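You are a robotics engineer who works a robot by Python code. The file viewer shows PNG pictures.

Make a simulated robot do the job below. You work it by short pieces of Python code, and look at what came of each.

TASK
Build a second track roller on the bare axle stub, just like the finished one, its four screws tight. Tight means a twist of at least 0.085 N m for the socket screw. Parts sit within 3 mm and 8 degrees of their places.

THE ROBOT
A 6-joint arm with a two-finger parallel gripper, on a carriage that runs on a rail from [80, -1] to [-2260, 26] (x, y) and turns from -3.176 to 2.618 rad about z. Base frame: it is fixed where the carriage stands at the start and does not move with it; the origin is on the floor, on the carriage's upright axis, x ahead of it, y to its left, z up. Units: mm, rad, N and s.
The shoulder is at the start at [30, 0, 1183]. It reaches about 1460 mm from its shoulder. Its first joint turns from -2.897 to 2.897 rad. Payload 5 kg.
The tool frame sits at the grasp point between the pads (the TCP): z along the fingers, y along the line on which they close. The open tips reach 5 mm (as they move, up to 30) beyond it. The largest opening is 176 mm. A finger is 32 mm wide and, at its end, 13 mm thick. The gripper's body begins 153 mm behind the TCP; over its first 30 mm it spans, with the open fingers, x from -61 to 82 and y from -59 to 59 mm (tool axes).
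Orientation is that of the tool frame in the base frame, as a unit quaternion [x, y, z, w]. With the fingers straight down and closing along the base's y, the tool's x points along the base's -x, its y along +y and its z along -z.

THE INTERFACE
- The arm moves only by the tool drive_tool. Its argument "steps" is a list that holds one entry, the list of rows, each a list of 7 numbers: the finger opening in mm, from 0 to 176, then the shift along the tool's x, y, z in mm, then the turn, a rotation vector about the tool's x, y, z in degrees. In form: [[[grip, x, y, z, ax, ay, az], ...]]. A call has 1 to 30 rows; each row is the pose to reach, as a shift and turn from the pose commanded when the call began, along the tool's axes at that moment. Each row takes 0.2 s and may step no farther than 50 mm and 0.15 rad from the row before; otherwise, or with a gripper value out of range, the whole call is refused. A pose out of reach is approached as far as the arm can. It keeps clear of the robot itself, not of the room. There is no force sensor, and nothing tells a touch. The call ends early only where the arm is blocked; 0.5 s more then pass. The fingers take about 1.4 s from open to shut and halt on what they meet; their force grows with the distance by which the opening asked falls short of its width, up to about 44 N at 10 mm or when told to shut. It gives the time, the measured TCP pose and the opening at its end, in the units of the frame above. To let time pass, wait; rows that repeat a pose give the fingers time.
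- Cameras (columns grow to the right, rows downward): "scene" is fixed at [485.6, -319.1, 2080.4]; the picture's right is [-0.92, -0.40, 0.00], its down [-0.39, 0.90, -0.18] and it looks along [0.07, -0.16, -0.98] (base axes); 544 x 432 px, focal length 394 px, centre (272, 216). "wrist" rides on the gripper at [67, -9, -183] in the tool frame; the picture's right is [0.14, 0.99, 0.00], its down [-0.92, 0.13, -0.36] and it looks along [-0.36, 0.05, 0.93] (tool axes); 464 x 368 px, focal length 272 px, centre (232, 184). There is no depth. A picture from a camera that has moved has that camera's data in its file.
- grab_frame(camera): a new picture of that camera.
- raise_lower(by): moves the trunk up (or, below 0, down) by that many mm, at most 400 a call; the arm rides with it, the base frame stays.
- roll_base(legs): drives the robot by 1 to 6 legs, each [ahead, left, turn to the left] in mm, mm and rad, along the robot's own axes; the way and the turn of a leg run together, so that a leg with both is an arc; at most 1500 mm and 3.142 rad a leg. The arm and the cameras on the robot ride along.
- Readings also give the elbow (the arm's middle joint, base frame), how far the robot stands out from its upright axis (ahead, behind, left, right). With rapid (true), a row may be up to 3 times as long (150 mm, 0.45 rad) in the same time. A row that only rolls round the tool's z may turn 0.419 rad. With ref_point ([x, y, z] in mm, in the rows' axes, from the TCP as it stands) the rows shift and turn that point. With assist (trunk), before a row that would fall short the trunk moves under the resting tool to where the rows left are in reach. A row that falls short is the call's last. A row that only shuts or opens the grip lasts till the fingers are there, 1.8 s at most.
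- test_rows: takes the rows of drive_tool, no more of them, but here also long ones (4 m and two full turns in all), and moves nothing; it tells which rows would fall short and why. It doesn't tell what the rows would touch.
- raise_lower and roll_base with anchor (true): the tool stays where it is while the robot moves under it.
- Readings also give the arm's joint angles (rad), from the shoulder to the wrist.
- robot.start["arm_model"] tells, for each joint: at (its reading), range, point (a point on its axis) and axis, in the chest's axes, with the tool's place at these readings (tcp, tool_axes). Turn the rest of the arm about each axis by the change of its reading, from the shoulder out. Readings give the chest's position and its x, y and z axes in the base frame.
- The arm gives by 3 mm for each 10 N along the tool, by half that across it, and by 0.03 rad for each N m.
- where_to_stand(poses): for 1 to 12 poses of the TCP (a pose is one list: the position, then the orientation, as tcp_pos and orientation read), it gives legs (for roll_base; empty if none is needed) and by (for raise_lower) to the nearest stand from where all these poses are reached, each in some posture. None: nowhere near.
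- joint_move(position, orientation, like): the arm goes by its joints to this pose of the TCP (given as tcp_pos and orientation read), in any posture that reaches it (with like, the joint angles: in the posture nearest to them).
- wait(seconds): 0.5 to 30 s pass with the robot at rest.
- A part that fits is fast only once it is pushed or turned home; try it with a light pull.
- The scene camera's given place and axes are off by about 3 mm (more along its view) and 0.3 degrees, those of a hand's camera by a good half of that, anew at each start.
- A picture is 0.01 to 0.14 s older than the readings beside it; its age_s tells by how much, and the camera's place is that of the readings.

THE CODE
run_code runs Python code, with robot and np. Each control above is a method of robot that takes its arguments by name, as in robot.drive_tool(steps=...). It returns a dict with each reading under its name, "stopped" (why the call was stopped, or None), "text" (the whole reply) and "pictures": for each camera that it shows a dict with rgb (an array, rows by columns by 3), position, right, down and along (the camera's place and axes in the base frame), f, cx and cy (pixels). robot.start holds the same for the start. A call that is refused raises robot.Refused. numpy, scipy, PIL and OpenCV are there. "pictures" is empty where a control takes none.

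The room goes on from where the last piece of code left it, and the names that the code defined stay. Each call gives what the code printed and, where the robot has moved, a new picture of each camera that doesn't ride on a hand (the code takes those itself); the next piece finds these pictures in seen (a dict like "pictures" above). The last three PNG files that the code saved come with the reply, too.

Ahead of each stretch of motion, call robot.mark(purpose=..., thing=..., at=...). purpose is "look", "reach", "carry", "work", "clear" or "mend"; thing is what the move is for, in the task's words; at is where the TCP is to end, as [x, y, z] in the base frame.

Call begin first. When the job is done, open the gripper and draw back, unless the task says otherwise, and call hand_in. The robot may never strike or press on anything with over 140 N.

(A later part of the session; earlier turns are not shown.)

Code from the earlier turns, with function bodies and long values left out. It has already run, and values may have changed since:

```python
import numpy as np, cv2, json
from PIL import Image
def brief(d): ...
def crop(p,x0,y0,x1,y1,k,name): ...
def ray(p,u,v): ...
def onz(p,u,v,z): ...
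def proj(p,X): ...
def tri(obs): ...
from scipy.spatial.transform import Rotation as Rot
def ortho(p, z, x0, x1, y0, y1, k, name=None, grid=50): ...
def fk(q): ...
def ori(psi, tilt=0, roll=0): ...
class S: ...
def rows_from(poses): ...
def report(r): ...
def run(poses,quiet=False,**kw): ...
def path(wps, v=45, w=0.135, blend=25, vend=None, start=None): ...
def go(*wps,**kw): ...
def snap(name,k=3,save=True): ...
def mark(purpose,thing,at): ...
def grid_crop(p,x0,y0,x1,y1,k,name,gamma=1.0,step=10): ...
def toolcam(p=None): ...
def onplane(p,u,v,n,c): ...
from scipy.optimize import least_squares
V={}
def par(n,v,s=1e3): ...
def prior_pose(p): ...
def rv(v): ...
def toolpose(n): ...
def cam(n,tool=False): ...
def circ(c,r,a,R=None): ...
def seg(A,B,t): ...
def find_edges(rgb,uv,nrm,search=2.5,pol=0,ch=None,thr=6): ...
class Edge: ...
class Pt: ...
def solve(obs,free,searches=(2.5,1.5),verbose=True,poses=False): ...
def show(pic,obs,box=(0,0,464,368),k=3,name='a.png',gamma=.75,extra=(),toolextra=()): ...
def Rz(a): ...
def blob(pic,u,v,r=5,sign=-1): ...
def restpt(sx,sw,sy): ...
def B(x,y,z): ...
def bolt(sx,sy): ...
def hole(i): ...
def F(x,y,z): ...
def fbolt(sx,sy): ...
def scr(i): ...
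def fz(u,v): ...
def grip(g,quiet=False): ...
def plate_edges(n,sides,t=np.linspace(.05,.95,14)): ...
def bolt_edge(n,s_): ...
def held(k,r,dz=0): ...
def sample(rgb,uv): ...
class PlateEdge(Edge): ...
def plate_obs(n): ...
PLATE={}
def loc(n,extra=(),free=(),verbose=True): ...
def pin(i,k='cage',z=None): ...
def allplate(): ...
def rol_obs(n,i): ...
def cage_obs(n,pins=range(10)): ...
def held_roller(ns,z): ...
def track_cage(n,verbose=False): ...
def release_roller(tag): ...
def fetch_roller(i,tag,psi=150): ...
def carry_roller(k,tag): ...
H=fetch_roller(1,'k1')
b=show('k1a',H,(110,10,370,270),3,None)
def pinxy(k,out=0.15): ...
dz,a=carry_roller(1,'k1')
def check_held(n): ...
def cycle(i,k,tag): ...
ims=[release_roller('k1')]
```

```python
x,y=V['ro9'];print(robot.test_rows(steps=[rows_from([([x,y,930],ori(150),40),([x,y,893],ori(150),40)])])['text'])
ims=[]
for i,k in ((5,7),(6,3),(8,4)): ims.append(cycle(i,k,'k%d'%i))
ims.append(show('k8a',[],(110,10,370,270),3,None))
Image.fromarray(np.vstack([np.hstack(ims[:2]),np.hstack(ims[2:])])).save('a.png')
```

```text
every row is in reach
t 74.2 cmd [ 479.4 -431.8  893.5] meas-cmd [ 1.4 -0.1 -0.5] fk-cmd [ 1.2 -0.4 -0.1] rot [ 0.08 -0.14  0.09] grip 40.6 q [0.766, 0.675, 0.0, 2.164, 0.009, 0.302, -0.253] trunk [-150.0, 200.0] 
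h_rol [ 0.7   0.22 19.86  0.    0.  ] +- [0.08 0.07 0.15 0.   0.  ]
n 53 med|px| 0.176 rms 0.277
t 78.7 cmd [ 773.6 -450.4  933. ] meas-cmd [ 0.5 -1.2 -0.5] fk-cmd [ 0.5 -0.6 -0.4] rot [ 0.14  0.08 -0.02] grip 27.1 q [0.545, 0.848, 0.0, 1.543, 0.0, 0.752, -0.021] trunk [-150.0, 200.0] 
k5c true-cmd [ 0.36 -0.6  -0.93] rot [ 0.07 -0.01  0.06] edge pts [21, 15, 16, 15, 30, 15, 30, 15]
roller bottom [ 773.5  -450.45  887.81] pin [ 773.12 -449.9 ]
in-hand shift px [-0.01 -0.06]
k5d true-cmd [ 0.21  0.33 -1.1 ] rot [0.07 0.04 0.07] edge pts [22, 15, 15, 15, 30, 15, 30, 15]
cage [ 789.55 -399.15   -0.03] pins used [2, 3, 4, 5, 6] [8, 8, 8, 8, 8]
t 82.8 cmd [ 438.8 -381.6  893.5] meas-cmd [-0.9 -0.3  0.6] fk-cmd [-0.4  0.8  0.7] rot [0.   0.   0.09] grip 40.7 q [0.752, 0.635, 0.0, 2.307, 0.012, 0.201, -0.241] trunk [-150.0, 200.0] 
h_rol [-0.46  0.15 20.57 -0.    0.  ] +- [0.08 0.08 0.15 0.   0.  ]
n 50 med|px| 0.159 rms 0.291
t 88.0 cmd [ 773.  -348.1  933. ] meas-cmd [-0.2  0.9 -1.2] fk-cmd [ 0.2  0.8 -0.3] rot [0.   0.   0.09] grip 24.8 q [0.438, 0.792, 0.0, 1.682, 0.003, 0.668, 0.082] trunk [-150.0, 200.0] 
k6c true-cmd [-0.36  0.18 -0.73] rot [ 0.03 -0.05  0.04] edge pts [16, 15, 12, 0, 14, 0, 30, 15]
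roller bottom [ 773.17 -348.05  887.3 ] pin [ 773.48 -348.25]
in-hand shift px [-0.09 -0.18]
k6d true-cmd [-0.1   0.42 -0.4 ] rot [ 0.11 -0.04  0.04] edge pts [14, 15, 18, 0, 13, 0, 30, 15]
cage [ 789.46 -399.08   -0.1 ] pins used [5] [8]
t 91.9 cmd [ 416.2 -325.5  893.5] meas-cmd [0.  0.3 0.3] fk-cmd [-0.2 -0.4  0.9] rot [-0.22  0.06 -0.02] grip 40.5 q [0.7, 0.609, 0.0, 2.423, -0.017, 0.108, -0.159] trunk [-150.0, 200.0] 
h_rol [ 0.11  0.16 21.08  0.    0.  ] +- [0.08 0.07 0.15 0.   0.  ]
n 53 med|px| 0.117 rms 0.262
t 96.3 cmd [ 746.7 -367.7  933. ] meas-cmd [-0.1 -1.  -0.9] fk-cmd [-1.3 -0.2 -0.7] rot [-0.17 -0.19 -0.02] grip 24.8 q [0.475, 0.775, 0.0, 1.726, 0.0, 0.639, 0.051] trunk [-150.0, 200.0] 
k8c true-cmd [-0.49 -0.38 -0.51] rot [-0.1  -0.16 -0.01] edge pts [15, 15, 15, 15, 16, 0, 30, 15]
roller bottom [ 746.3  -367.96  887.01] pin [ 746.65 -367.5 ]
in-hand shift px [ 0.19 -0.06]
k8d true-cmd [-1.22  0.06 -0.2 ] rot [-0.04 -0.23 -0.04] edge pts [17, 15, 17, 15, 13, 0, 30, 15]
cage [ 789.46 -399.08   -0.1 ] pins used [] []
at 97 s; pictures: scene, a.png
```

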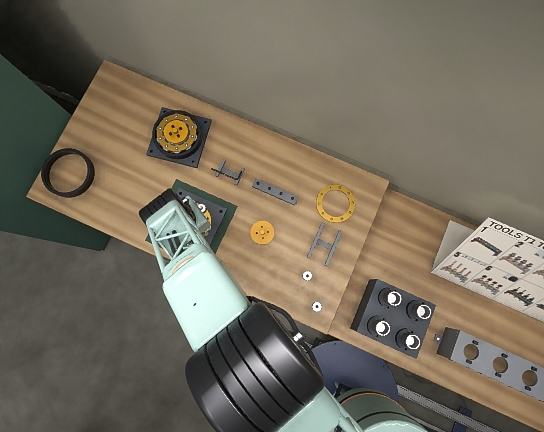

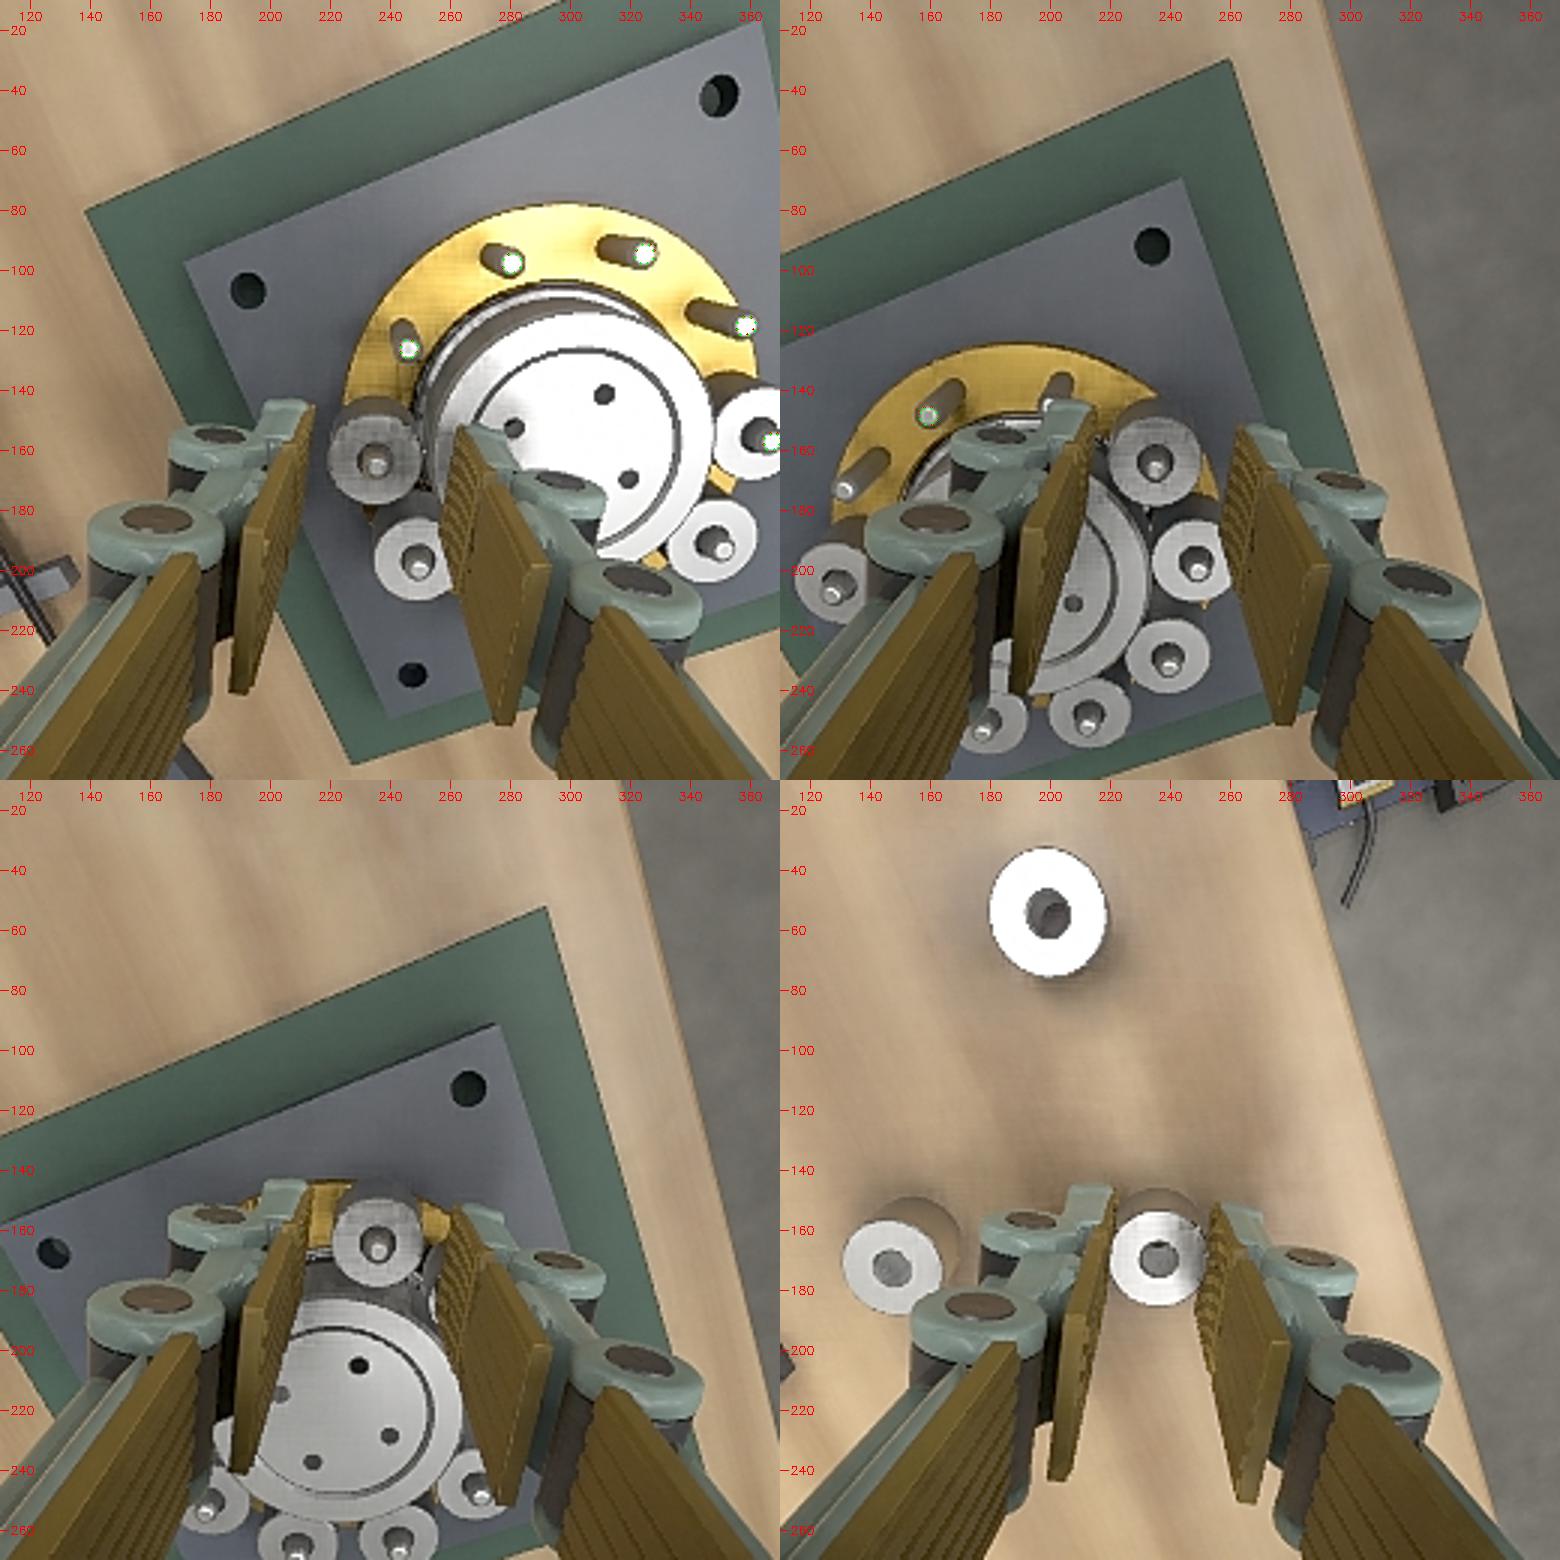

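```python
O=rol_obs('k8a',9)+rol_obs('k8a',7)+rol_obs('k6a',7)
solve(O,['ro9','ro7'],searches=(3,1.5))
a=cycle(7,6,'k7')
x,y=V['ro9'];p=S.p.copy();u=np.array([x,y])-p[:2];L=np.linalg.norm(u);u/=L
mark('reach','roller',[x,y,893.5])
go((p+[0,0,14],None,40,16),([*(p[:2]+u*35),953],None,42,38),([*(p[:2]+u*(L-14)),928],ori(150),42,45),([x,y,914],None,42,13))
snap('k9',save=False)
O=rol_obs('k9',9);solve(O,['ro9'],searches=(3,1.5))
Image.fromarray(np.hstack([a,show('k9',O,(110,10,370,270),3,None)])).save('a.png')
```

```text
ro9 [ 330.49 -317.97] +- [0.06 0.07]
ro7 [ 392.54 -391.3 ] +- [0.06 0.06]
n 105 med|px| 0.12 rms 0.178
t 100.3 cmd [ 392.5 -391.3  893.5] meas-cmd [0.6 0.9 1.1] fk-cmd [-0.3  0.3  1.1] rot [-0.06 -0.22 -0.02] grip 40.4 q [0.824, 0.621, 0.0, 2.363, 0.005, 0.157, -0.305] trunk [-150.0, 200.0] 
h_rol [ 0.09  0.1  20.81  0.    0.  ] +- [0.09 0.09 0.15 0.   0.  ]
n 44 med|px| 0.18 rms 0.376
t 105.2 cmd [ 746.4 -430.5  933. ] meas-cmd [-0.  -0.   0.2] fk-cmd [ 0.2 -0.5 -0.4] rot [-0.17 -0.19 -0.02] grip 25.4 q [0.541, 0.808, 0.0, 1.642, -0.002, 0.689, -0.014] trunk [-150.0, 200.0] 
k7c true-cmd [ 0.24  0.01 -1.44] rot [-0.08 -0.12 -0.07] edge pts [14, 15, 17, 15, 30, 15, 30, 15]
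roller bottom [ 746.72 -430.42  886.35] pin [ 746.39 -430.36]
in-hand shift px [ 0.18 -0.22]
k7d true-cmd [ 0.28  0.04 -0.99] rot [-0.02 -0.16 -0.06] edge pts [17, 14, 18, 15, 30, 15, 30, 15]
cage [ 789.45 -399.07   -0.03] pins used [3, 4] [8, 8]
t 109.1 cmd [ 330.5 -318.   914. ] meas-cmd [ 0.  -0.6  0.4] fk-cmd [-0.7  0.2  0.4] rot [-0.2  -0.3  -0.27] grip 41.5 q [0.815, 0.543, 0.0, 2.564, 0.021, 0.03, -0.311] trunk [-150.0, 200.0] 
ro9 [ 331.26 -317.76] +- [0.09 0.08]
n 36 med|px| 0.09 rms 0.126
at 109 s; pictures: scene, a.png
```

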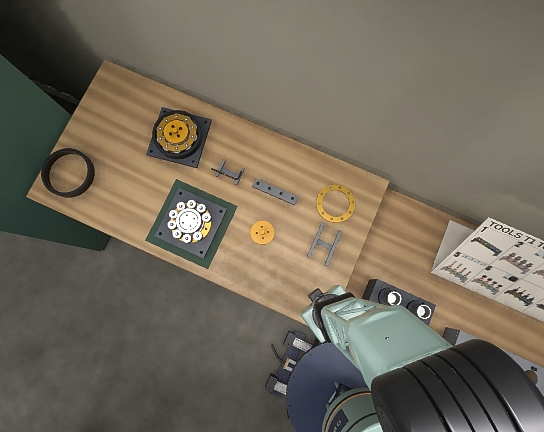

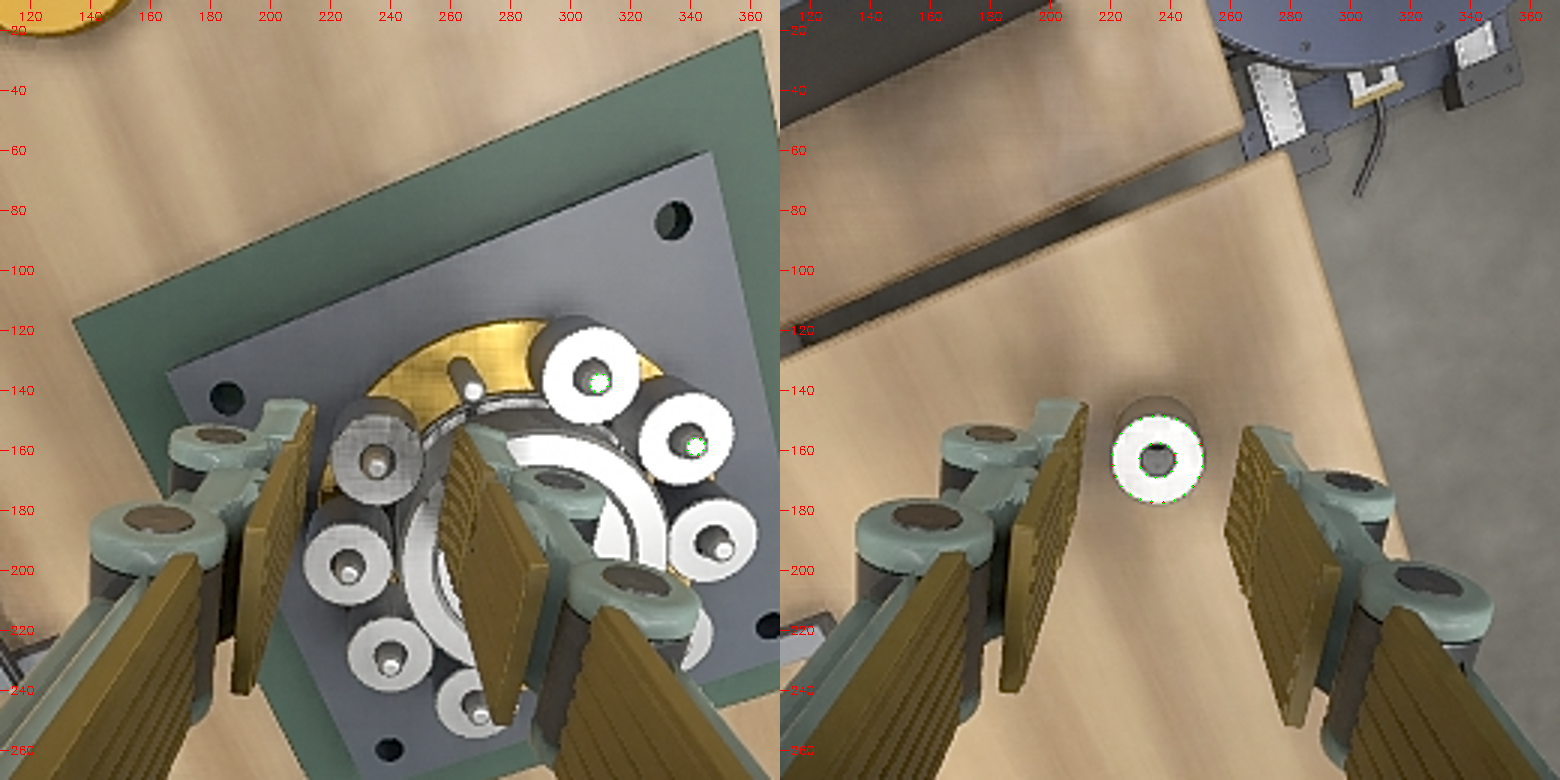

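```python
x,y=np.array([331.0,-317.9])+4*np.array([np.cos(np.radians(-30)),np.sin(np.radians(-30))])
go(([x,y,907],None,41,7),([x,y,893.5],None,40,8))
r=grip(17);snap('k9a',save=False)
def held_roller(ns,z,x0=0):
    par('h_rol',[x0,0,z,0,0],[5,.4,.15,1e-3,1e-3]);H=[]
    for n in ns: H+=[Edge(n,held('h_rol',lambda:V['rol'][1]),np.arange(0,360,10),tool=True,pol=-1,ch=[0,0,1],thr=14),Edge(n,held('h_rol',lambda:V['rol'][2]),np.arange(0,360,20),tool=True,pol=1,ch=[0,0,1],thr=14)]
    solve(H,['h_rol'],searches=(3,1.5));return H
H=held_roller(['k9a'],toolpose('k9a')[0][2]-V['rol'][0],4)
assert 23<r['grip_width']<28 and abs(V['h_rol'][0]-4)<2
dz,a=carry_roller(5,'k9');sh=check_held('k9c')
Image.fromarray(np.hstack([show('k9a',H,(110,10,370,270),3,None),a])).save('a.png')
```

```text
t 110.5 cmd [ 334.5 -319.9  893.5] meas-cmd [ 0.4 -0.2  0.2] fk-cmd [ 0.2 -0.2 -0.2] rot [-0.03 -0.11 -0.13] grip 40.7 q [0.81, 0.592, 0.0, 2.557, 0.012, -0.009, -0.298] trunk [-150.0, 200.0] 
t 111.2 cmd [ 334.5 -319.9  893.5] meas-cmd [ 0.3 -0.2  0.3] fk-cmd [-0.5 -0.8 -0.2] rot [-0.06 -0.22 -0.13] grip 26.2 q [0.812, 0.592, 0.0, 2.557, 0.012, -0.009, -0.298] trunk [-150.0, 200.0] 
h_rol [ 3.72  0.11 20.25  0.    0.  ] +- [0.08 0.07 0.15 0.   0.  ]
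n 54 med|px| 0.108 rms 0.247
t 115.3 cmd [ 739.5 -400.9  933. ] meas-cmd [0.1 0.4 0.2] fk-cmd [ 0.7 -1.   0.8] rot [-0.06 -0.22 -0.13] grip 26.2 q [0.515, 0.785, 0.0, 1.696, 0.0, 0.658, 0.01] trunk [-150.0, 200.0] 
k9c true-cmd [-0.03 -0.38 -0.5 ] rot [-0.01 -0.1  -0.07] edge pts [15, 15, 15, 15, 30, 15, 30, 15]
roller bottom [ 736.35 -399.31  887.85] pin [ 736.3  -398.92]
in-hand shift px [ 0.01 -0.09]
at 115 s; pictures: scene, a.png
```

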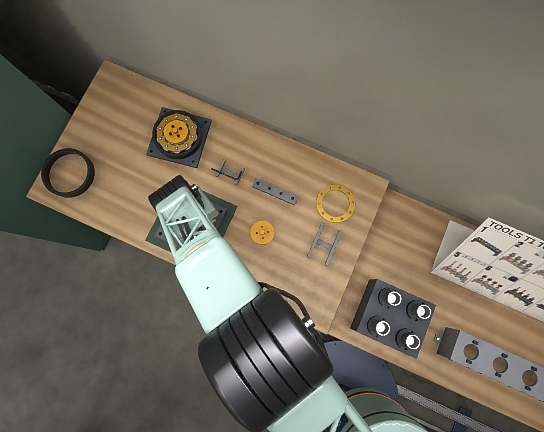

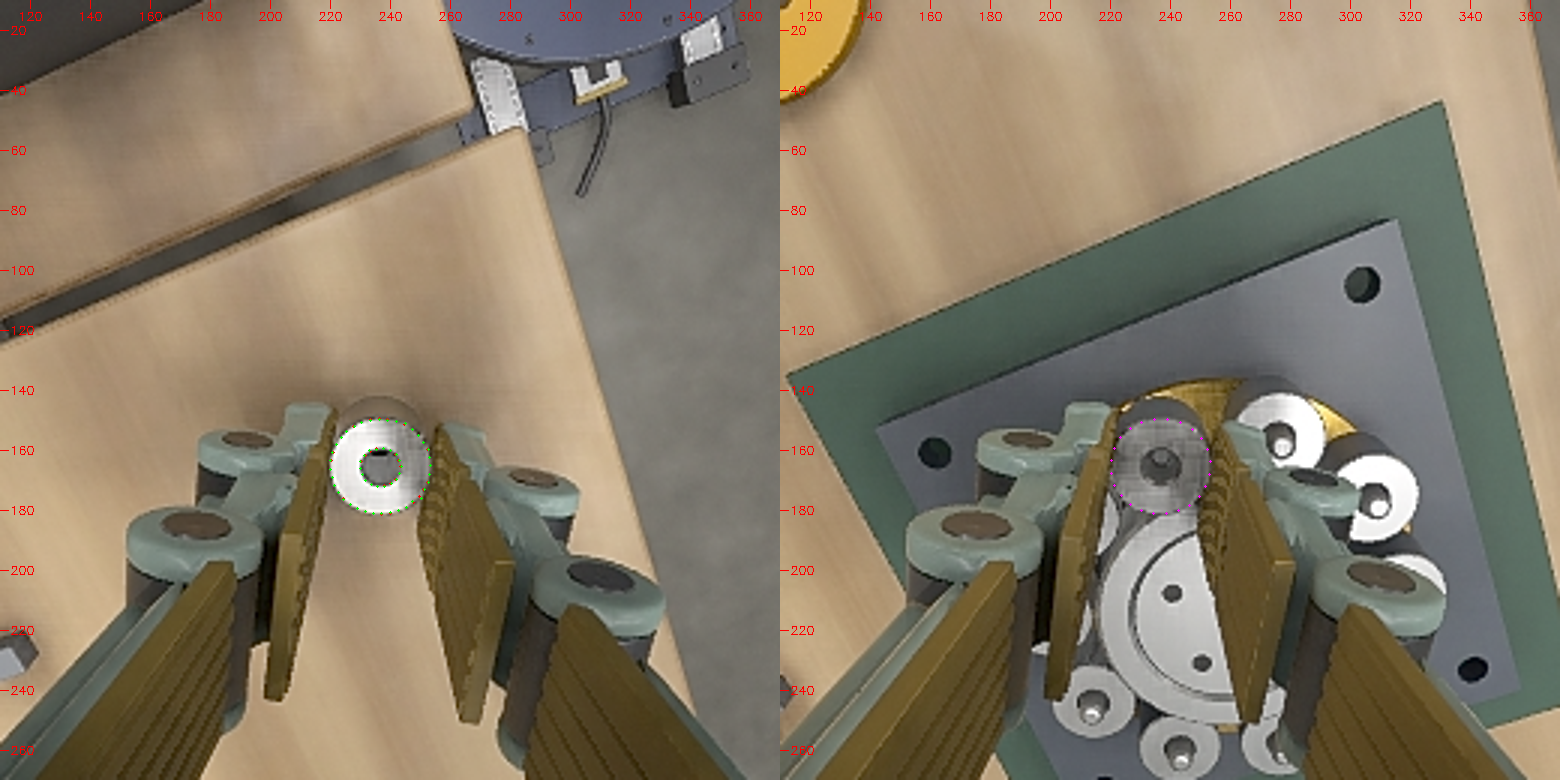

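```python
par('ty',[1214,-387]);par('tyd',[880.5,78,68])
TO=[Edge('s0',lambda a:circ([*V['ty'],V['tyd'][0]],V['tyd'][1],a),np.arange(-60,60,8),pol=-1,thr=5),Edge('s0',lambda a:circ([*V['ty'],V['tab'][0]],V['tyd'][1],a),np.arange(110,250,8),pol=-1),
    Edge('s0',lambda a:circ([*V['ty'],V['tyd'][0]],V['tyd'][2],a),np.arange(120,240,8),pol=1),Edge('s0',lambda a:circ([*V['ty'],V['tab'][0]],V['tyd'][2],a),np.arange(-60,60,8),pol=1),
    Edge('c0',lambda a:circ([*V['ty'],V['tab'][0]],V['tyd'][1],a),np.arange(140,200,5),pol=-1),Edge('c0',lambda a:circ([*V['ty'],V['tyd'][0]],V['tyd'][2],a),np.arange(150,200,5),pol=1),Edge('c0',lambda a:circ([*V['ty'],V['tyd'][0]],V['tyd'][1],a),np.arange(150,200,5),pol=1,ch=[-.5,0,1],thr=2)]
solve(TO,['ty'],searches=(5,3));solve(TO,['ty','tyd'],searches=(2,1.5))
def ik(p,R,q0=None):
    q0=np.array(S.last['joint angles'] if q0 is None else q0,float);I=[0,1,3,4,5,6]
    def f(x):
        q=q0.copy();q[I]=x;T=fk(q);return np.r_[T[:3,3]-p,300*Rot.from_matrix(T[:3,:3]@R.T).as_rotvec(),0.3*(x-q0[I])]
    r=least_squares(f,q0[I]);q=q0.copy();q[I]=r.x;return q,np.linalg.norm(r.fun[:6])
def az(p): return np.degrees(np.arctan2(p[1],p[0]-30))
for tilt in (24,28,35):
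    for p in ([*V['ty'],875],[*V['ty'],940],[790,-399,891],[790,-399,930]):
        q,e=ik(np.array(p),ori(180+az(p),tilt),[.4,1,0,1,0,.3,0]);print(tilt,np.round(p),q.round(2),round(e,1))
a=show('s0',TO,(30,135,110,210),9,None);b=show('c0',TO,(370,85,464,220),5,None);Image.fromarray(np.hstack([a,b])).save('a.png')
```

```text
ty [1218.65 -388.2 ] +- [0.11 0.27]
n 92 med|px| 0.364 rms 0.58
ty [1219.87 -388.26] +- [0.19 0.21]
tyd [878.34  77.93  68.33] +- [0.26 0.16 0.17]
n 95 med|px| 0.105 rms 0.225
24 [1220. -388.  875.] [ 0.32  1.41  0.    0.4  -0.    0.92 -0.  ] 0.0
24 [1220. -388.  940.] [ 0.32  1.36  0.    0.37 -0.    0.99 -0.  ] 0.0
24 [ 790 -399  891] [ 0.48  0.79  0.    1.94 -0.01 -0.01  0.01] 0.0
24 [ 790 -399  930] [ 0.48  0.74  0.    1.93  0.    0.05 -0.  ] 0.0
28 [1220. -388.  875.] [ 0.32  1.32  0.    0.62 -0.    0.71 -0.  ] 0.0
28 [1220. -388.  940.] [ 0.32  1.27  0.    0.61 -0.    0.77 -0.  ] 0.0
28 [ 790 -399  891] [ 0.48  0.79  0.    1.99 -0.   -0.13  0.  ] 0.0
28 [ 790 -399  930] [ 0.48  0.73  0.    1.99 -0.   -0.07  0.  ] 0.0
35 [1220. -388.  875.] [ 0.32  1.25  0.    0.84  0.    0.44 -0.  ] 0.0
35 [1220. -388.  940.] [ 0.32  1.19  0.    0.84  0.    0.5  -0.  ] 0.0
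35 [ 790 -399  891] [ 0.48  0.8   0.    2.07 -0.   -0.34  0.  ] 0.0
35 [ 790 -399  930] [ 0.48  0.74  0.    2.07 -0.   -0.28  0.  ] 0.0
at 115 s; pictures: a.png
```

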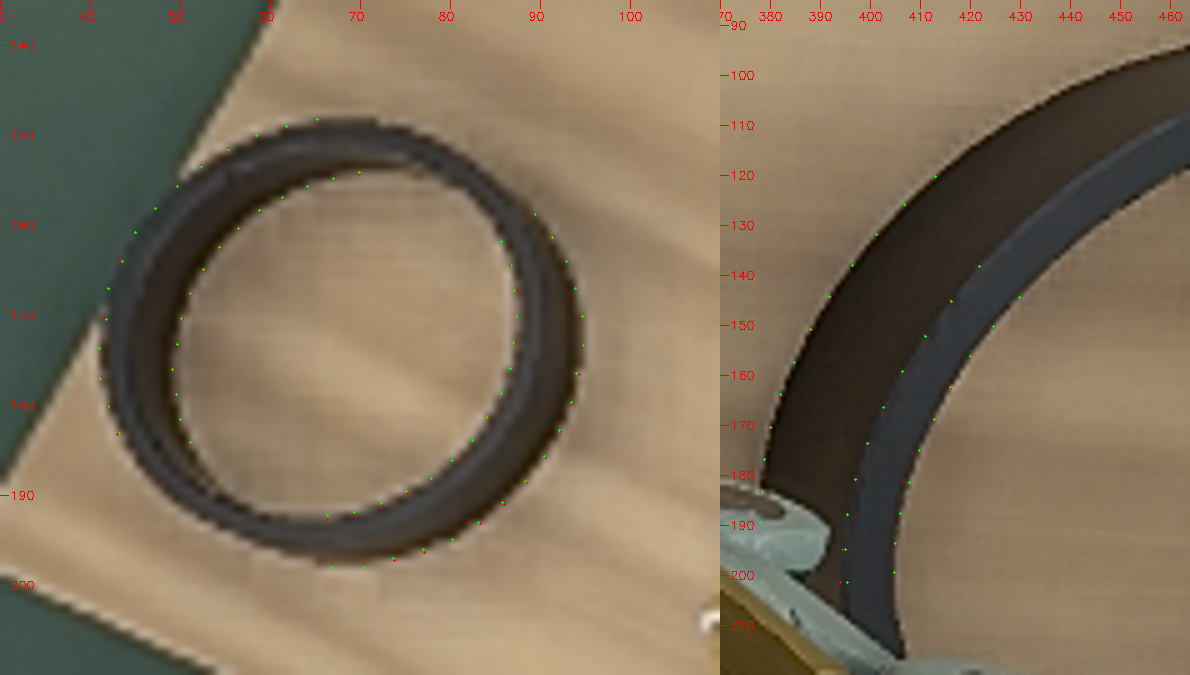

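```python
a=release_roller('k9')
x,y=V['ty'];Rt=ori(180+az([x,y]),35)
mark('reach','tyre (outer ring) of the track roller',[x,y,874])
p=S.p.copy()
P=path([(p+[0,0,16],None,42,16),(p+[45,0,40],ori(151,2),70,38),([1150,-390,950],ori(161,29),176,45),([x-6,y,922],Rt,176,28),([x,y,908],Rt,176,12)])
print(len(P),robot.test_rows(steps=[rows_from(P)])['text'])
run(P)
snap('t0')
Image.fromarray(a).save('a.png')
```

```text
k9d true-cmd [ 0.18 -0.51 -0.92] rot [-0.01 -0.12 -0.04] edge pts [16, 9, 14, 15, 30, 7, 29, 15]
cage [ 789.45 -399.07   -0.03] pins used [] []
16 every row is in reach
t 119.8 cmd [1219.9 -388.3  908. ] meas-cmd [ 0.4  0.8 -0.5] fk-cmd [0.7 1.7 0.7] rot [ 0.07  0.21 -0.02] grip 175.2 q [0.314, 1.22, 0.0, 0.841, 0.0, 0.473, 0.002] trunk [-150.0, 200.0]
at 120 s; pictures: scene, t0.png, a.png
```

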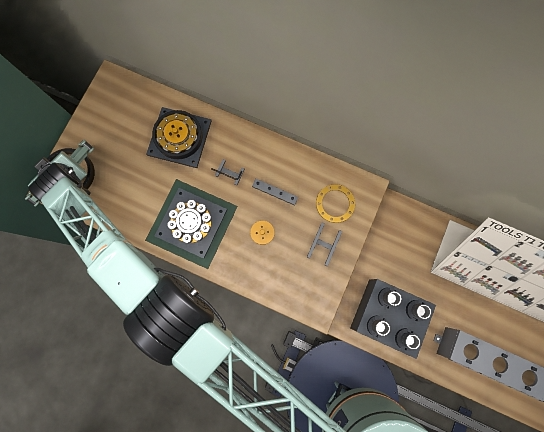

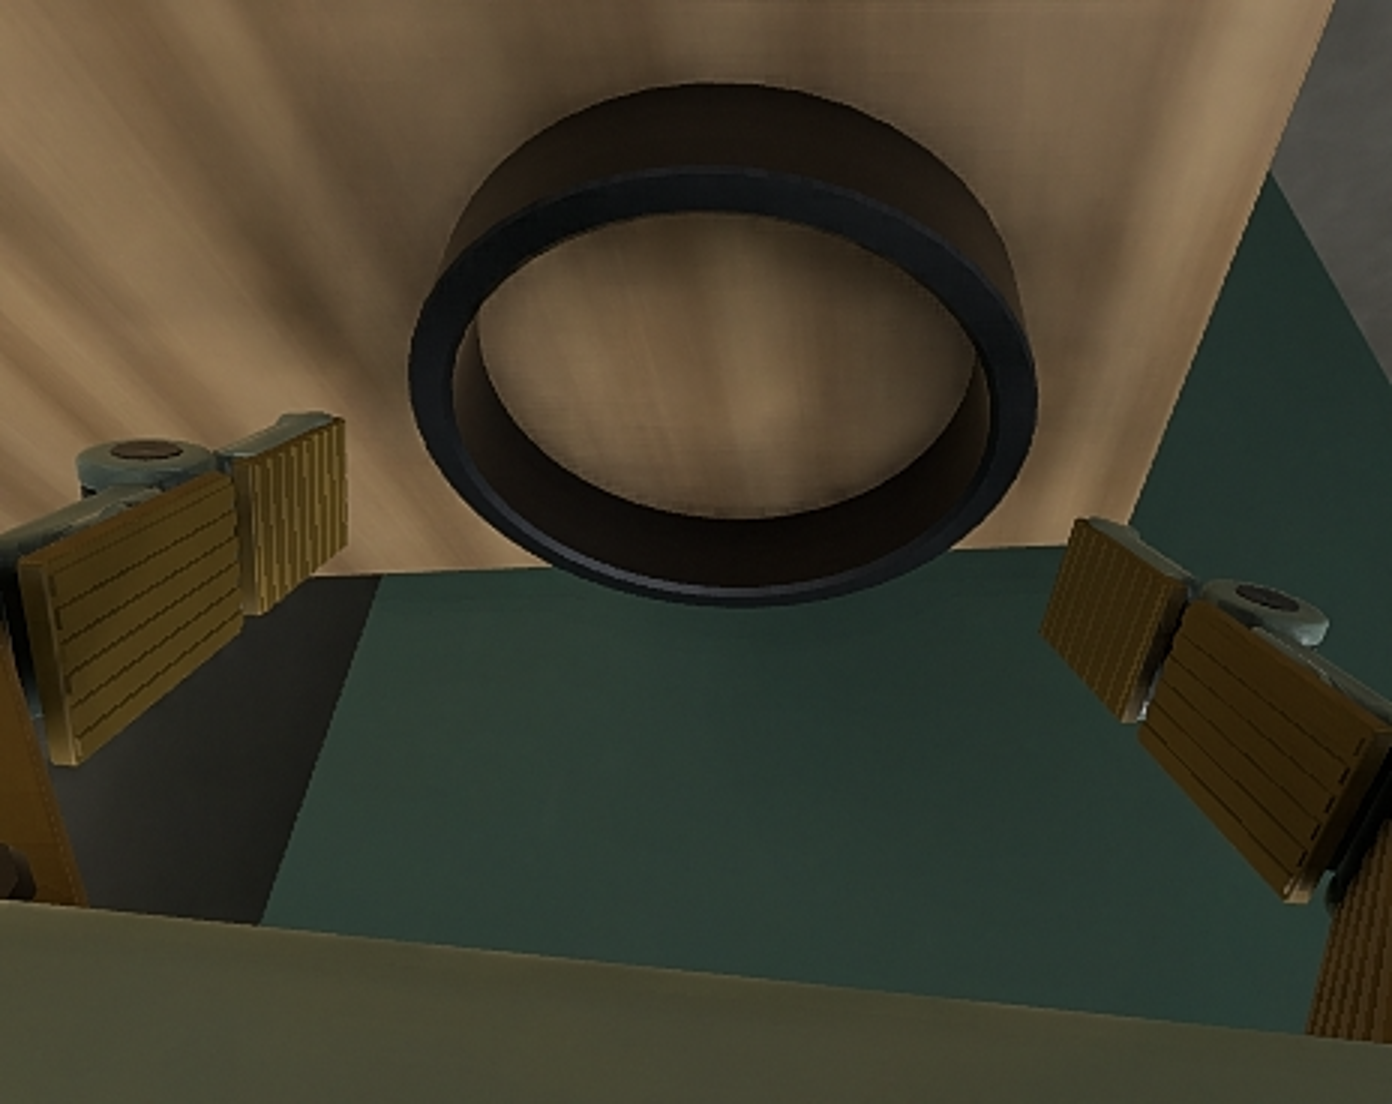

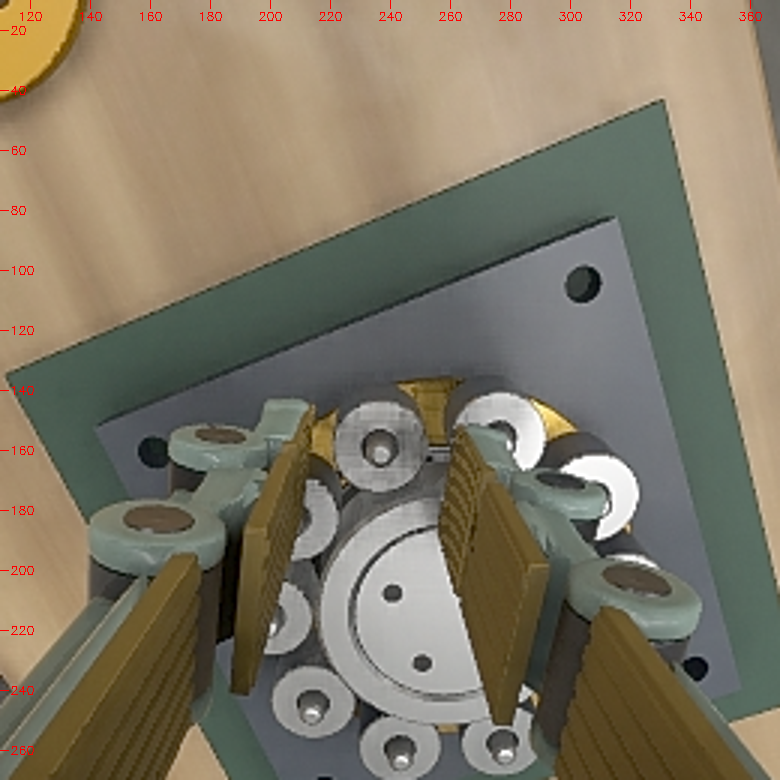

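```python
par('tyc',[1.0,1.0])
def tyre_edges(n,C,tool=False):
    # C(r,h,a): point on the tyre, h above its bottom; a=0 is the far side
    Hh=lambda:V['tyd'][0]-V['tab'][0]
    return [Edge(n,lambda a:C(V['tyd'][1],V['tyc'][0],a),np.arange(115,245,5),pol=-1,tool=tool),Edge(n,lambda a:C(V['tyd'][1],Hh()-V['tyc'][0],a),np.r_[np.arange(-95,-25,5),np.arange(25,95,5)],pol=-1,tool=tool),
            Edge(n,lambda a:C(V['tyd'][2],V['tyc'][1],a),np.arange(-70,70,5),pol=1,tool=tool),Edge(n,lambda a:C(V['tyd'][2]+V['tyc'][1],Hh(),a),np.arange(125,235,5),pol=1,tool=tool)]
TE=tyre_edges('t0',lambda r,h,a:circ([*V['ty'],V['tab'][0]+h],r,a-18))
par('tyc',[1.0,1.0],.7)
solve(TE,['ty','tyd','tyc'],searches=(4,2,1.5),poses=True,verbose=2)
show('t0',TE,(120,15,360,215),6,'a.png',gamma=.6)
```

```text
ty [1223.07 -388.49] +- [0.72 0.52]
tyd [877.84  78.87  68.55] +- [0.47 0.26 0.51]
tyc [-0.51  0.12] +- [0.37 0.47]
d_t0 [ 0.    0.   -0.    0.04  0.1   0.  ] +- [0.5  0.5  0.5  0.06 0.09 0.1 ]
n 104 med|px| 0.121 rms 0.255
at 120 s; pictures: a.png
```

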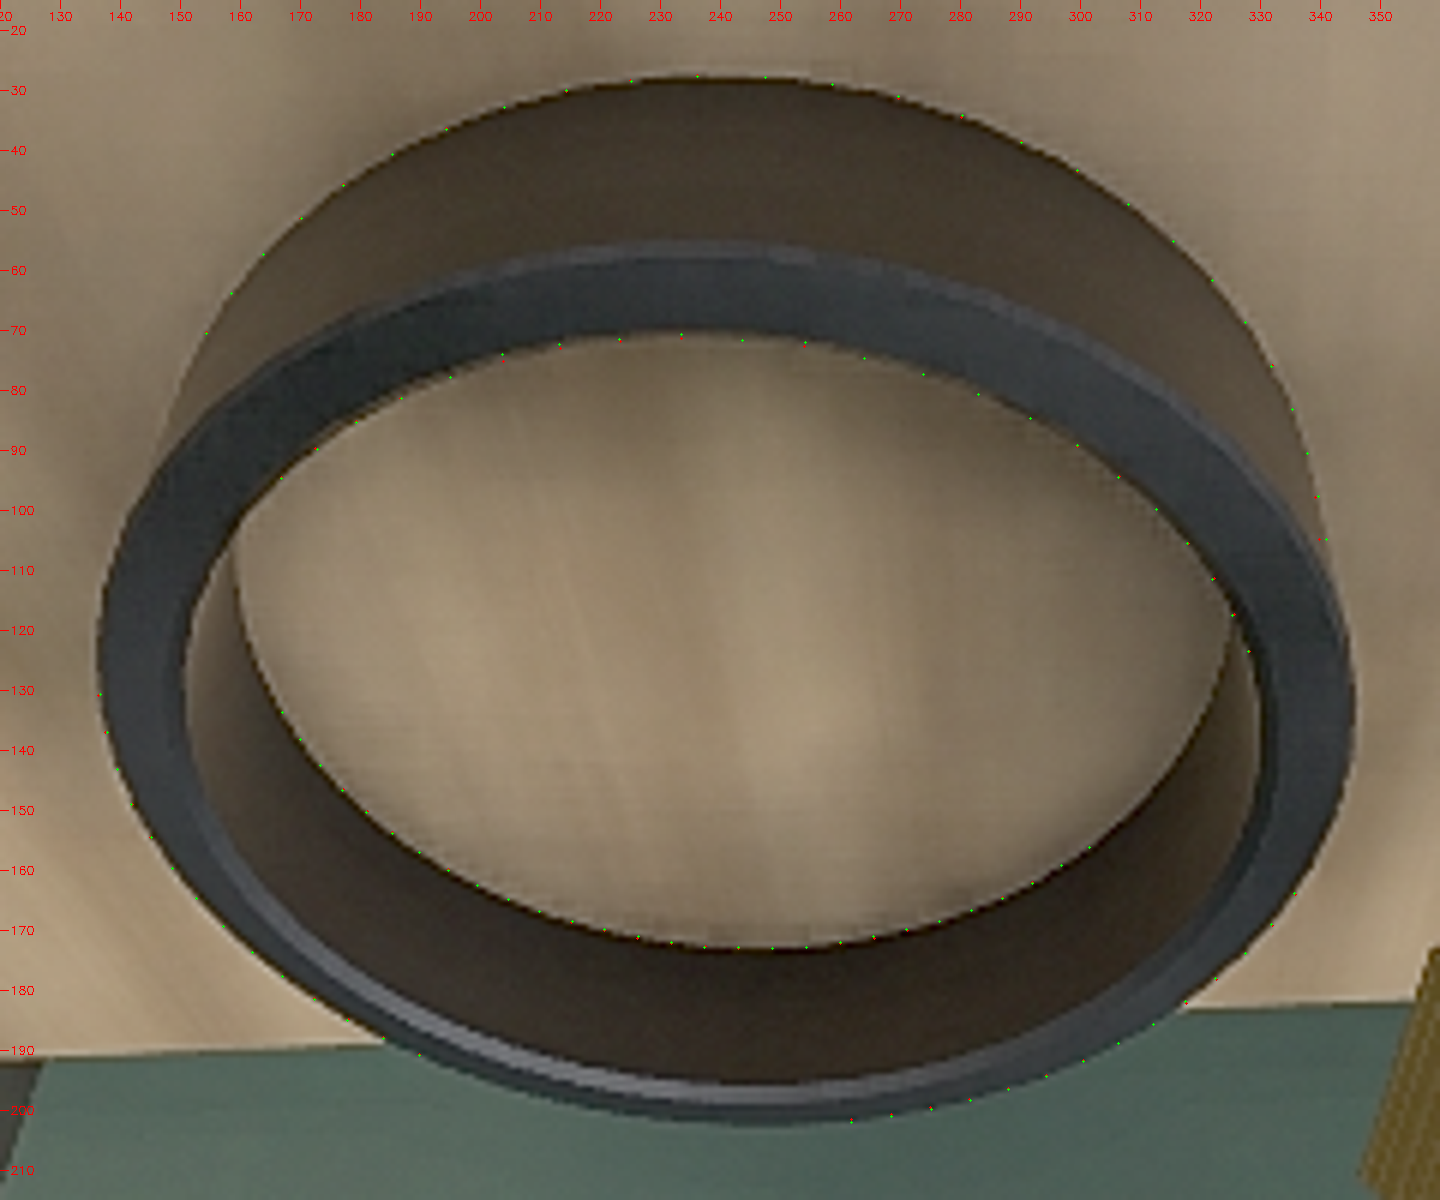

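```python
x,y=1222.0,-388.7
go(([x,y,896],None,176,9),([x,y,874.5],None,176,9))
r=grip(142);snap('t1',save=False)
assert 152<r['grip_width']<161
bx,by=V['base'][:2]
mark('carry','tyre (outer ring) of the track roller',[bx,by,891])
P=path([([x,y,895],None,None,12),([x-30,y-1,945],None,None,32),([bx+25,by,952],None,None,42),([bx,by,948],None,None,14),([bx,by,936],None,None,7)])
P=[(p,ori(180+az(p),35),g) for p,R,g in P]
tr=robot.test_rows(steps=[rows_from(P)])['text'];print(len(P),tr)
assert 'every row' in tr
run(P);snap('t2')
```

```text
t 121.5 cmd [1222.  -388.7  874.5] meas-cmd [ 0.2 -1.1 -0.3] fk-cmd [ 0.2 -0.7  0.5] rot [0.16 0.09 0.02] grip 175.2 q [0.316, 1.258, 0.0, 0.826, 0.002, 0.449, 0.0] trunk [-150.0, 200.0] 
t 122.2 cmd [1222.  -388.7  874.5] meas-cmd [ 0.  -1.1 -0.2] fk-cmd [-0.1 -0.7  0.3] rot [0.18 0.23 0.03] grip 154.9 q [0.316, 1.258, 0.0, 0.826, 0.002, 0.45, -0.002] trunk [-150.0, 200.0] 
18 every row is in reach
t 126.4 cmd [ 790.3 -399.2  936. ] meas-cmd [-0.1  0.1 -0.6] fk-cmd [-0.6 -0.1 -0.4] rot [0.12 0.08 0.06] grip 154.9 q [0.485, 0.731, 0.0, 2.068, -0.01, -0.267, 0.009] trunk [-150.0, 200.0]
at 126 s; pictures: scene, t2.png
```

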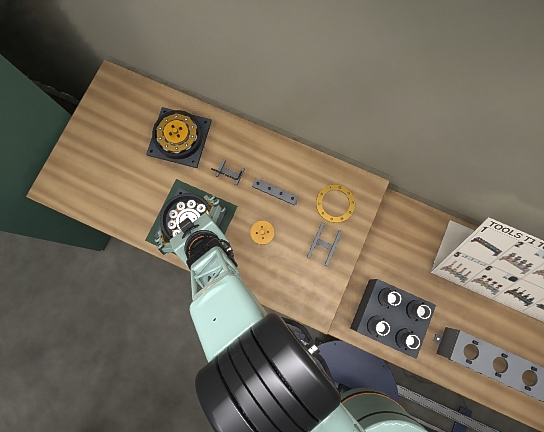

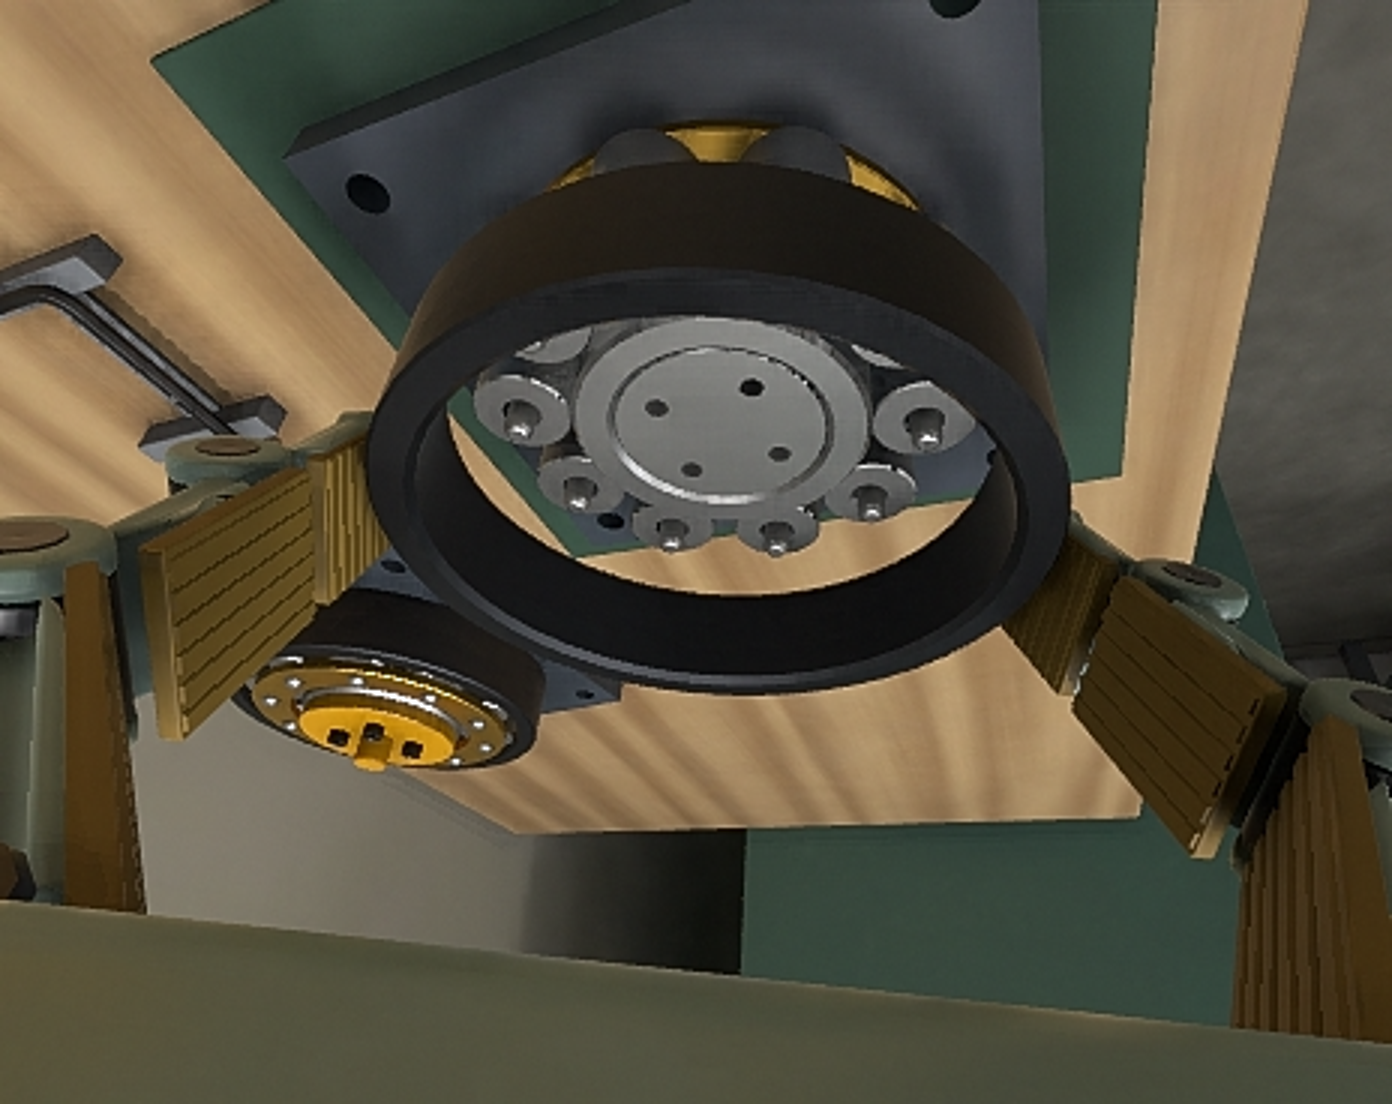

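```python
par('tyc',[0.8,1.2],.3)
TE0=tyre_edges('t0',lambda r,h,a:circ([*V['ty'],V['tab'][0]+h],r,a-18));TE1=tyre_edges('t1',lambda r,h,a:circ([*V['ty'],V['tab'][0]+h],r,a-18))
Hh=lambda:V['tyd'][0]-V['tab'][0]
TC=[Edge('c0',lambda a:circ([*V['ty'],V['tab'][0]+V['tyc'][0]],V['tyd'][1],a),np.arange(140,200,4),pol=-1),Edge('c0',lambda a:circ([*V['ty'],V['tyd'][0]],V['tyd'][2]+V['tyc'][1],a),np.arange(150,200,4),pol=1)]
solve(TE0+TE1+TC,['ty','tyd','tyc','d_t0','d_t1'],searches=(3,2,1.5),verbose=2)
t,R=loc('t2')
Rl=ori(180,35)  # world-aligned frame seen from the tool: x far, z up
t1,R1=toolpose('t1');par('h_ty',[*(R1.T@(np.array([*V['ty'],V['tab'][0]])-t1)),0,0],[5,5,5,2,2]);print('at grasp',V['h_ty'])
def tyC(r,h,a): return V['h_ty'][:3]+(circ([0,0,h],r,a)@rv([V['h_ty'][3],V['h_ty'][4],0]).T)@Rl
H=tyre_edges('t2',tyC,True)
solve(H,['h_ty'],searches=(3,2,1.5))
print('tyre bottom centre',t+R@V['h_ty'][:3],'stub',V['base'],'cage',V['cg'])
show('t2',H+PLATE['t2'],(90,0,380,240),5,'a.png',gamma=.6,extra=[circ([*V['cg'][:2],902],53.33,V['cg'][2]+36*np.arange(10)),np.array([hole(i)() for i in range(4)])])
```

```text
ty [1220.  -388.3] +- [0.24 0.24]
tyd [878.62  78.2   68.09] +- [0.29 0.17 0.29]
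tyc [-0.08  0.37] +- [0.21 0.25]
d_t0 [-1.78 -0.08 -0.91  0.03  0.13 -0.  ] +- [0.2  0.24 0.33 0.06 0.07 0.1 ]
d_t1 [-0.51  0.15 -0.91  0.05  0.03  0.  ] +- [0.2  0.24 0.27 0.06 0.07 0.1 ]
n 230 med|px| 0.161 rms 0.308
n 71 med|px| 0.076 rms 0.207
t2 true-cmd [-0.29 -0.22 -2.28] rot [ 0.12 -0.03  0.09] edge pts [3, 15, 1, 10, 14, 5, 18, 5]
at grasp [15.30248367  0.16039814 19.50752666  0.          0.        ]
h_ty [15.37  0.1  19.48 -0.03 -0.23] +- [0.06 0.07 0.17 0.07 0.07]
n 84 med|px| 0.185 rms 0.331
tyre bottom centre [ 788.78108415 -398.59714829  908.94699772] stub [ 790.26663745 -399.17645696   -0.58061492] cage [ 789.4522007  -399.06533794   -0.03423942]
at 126 s; pictures: a.png
```

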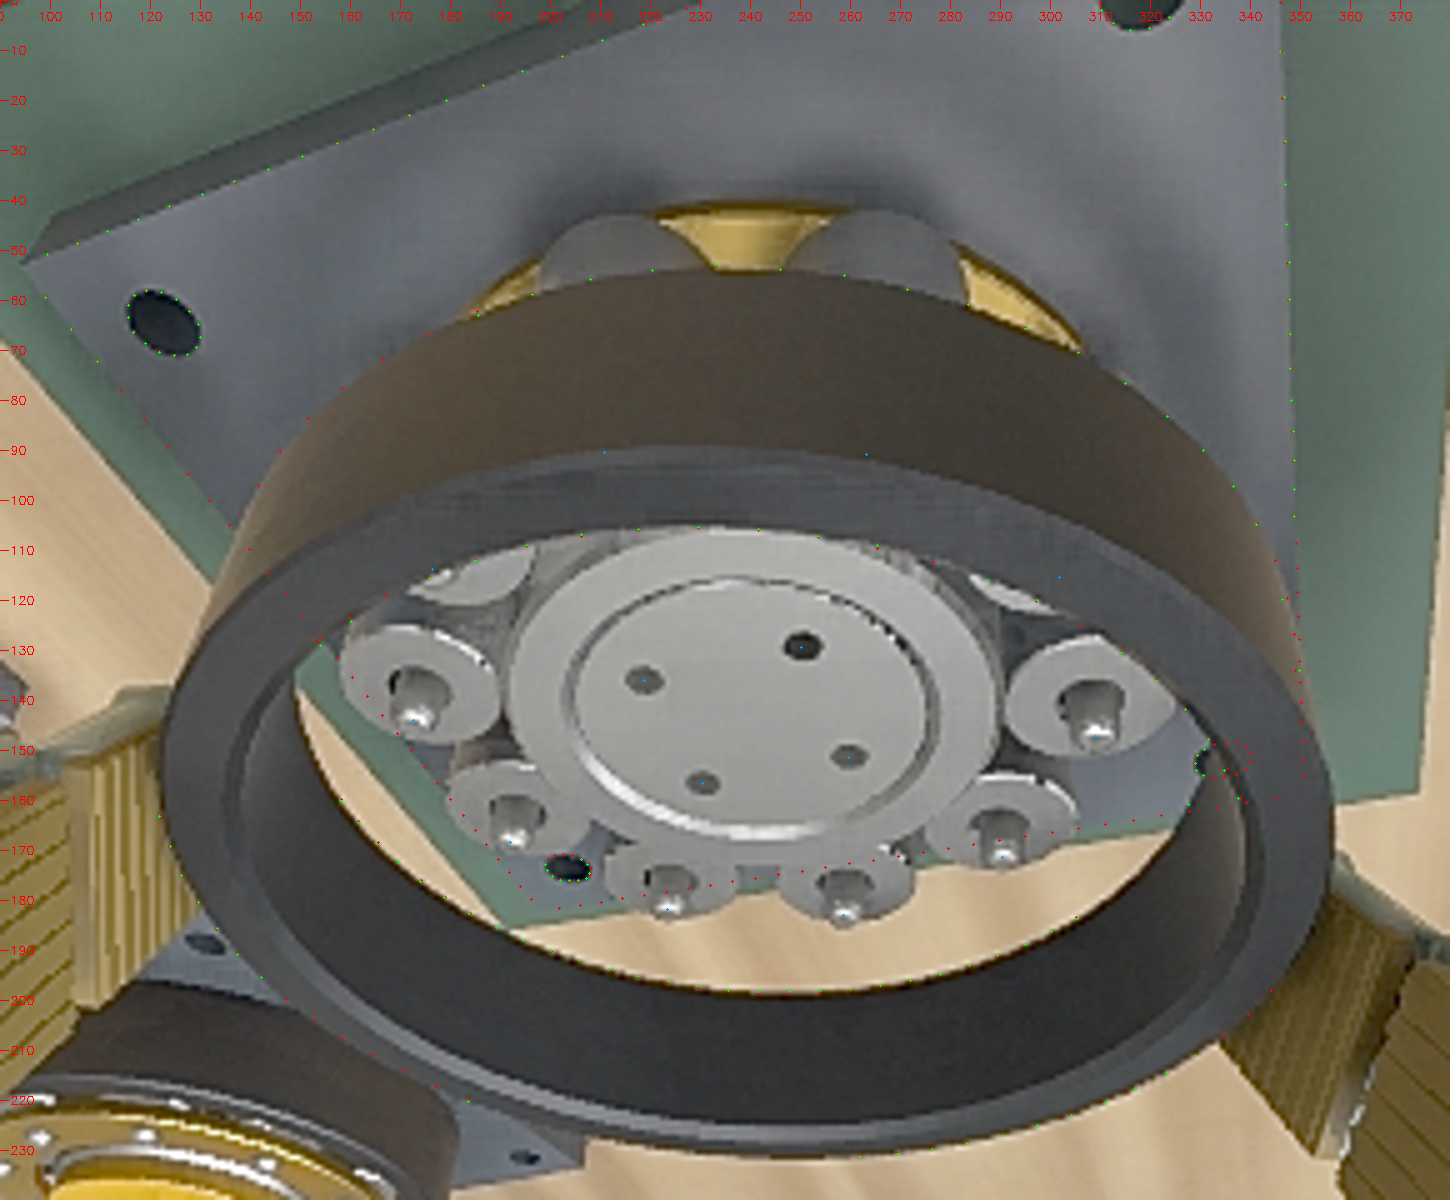

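```python
x,y=S.p[0]+1.2,S.p[1]-0.5
go(([x,y,925],None,None,6),([x,y,915],None,None,3.5),([x,y,896],None,None,6),([x,y,890],None,None,3))
snap('t3',save=False)
t,R=loc('t3')
H=tyre_edges('t3',tyC,True)
solve(H,['h_ty'],searches=(3,2,1.5))
print('tyre bottom centre',t+R@V['h_ty'][:3],'stub',V['base'],'cage',V['cg'])
show('t3',H+PLATE['t3'],(90,0,380,260),5,'a.png',gamma=.6,extra=[circ([*V['cg'][:2],902],53.33,V['cg'][2]+36*np.arange(10)),np.array([hole(i)() for i in range(4)])])
```

```text
t 129.3 cmd [ 791.5 -399.7  890. ] meas-cmd [-0.9 -0.2  1.1] fk-cmd [0.3 0.5 1.6] rot [ 0.09 -0.03  0.07] grip 154.9 q [0.483, 0.798, 0.0, 2.065, -0.003, -0.332, 0.003] trunk [-150.0, 200.0] 
n 71 med|px| 0.112 rms 0.186
t3 true-cmd [-0.3   0.05  0.21] rot [ 0.08 -0.03  0.12] edge pts [0, 14, 0, 0, 16, 0, 26, 15]
h_ty [15.27  0.26 19.29 -0.12 -0.06] +- [0.06 0.07 0.17 0.1  0.1 ]
n 66 med|px| 0.17 rms 0.497
tyre bottom centre [ 790.02183773 -398.68849044  865.65182839] stub [ 790.26663745 -399.17645696   -0.58061492] cage [ 789.4522007  -399.06533794   -0.03423942]
at 129 s; pictures: scene, a.png
```

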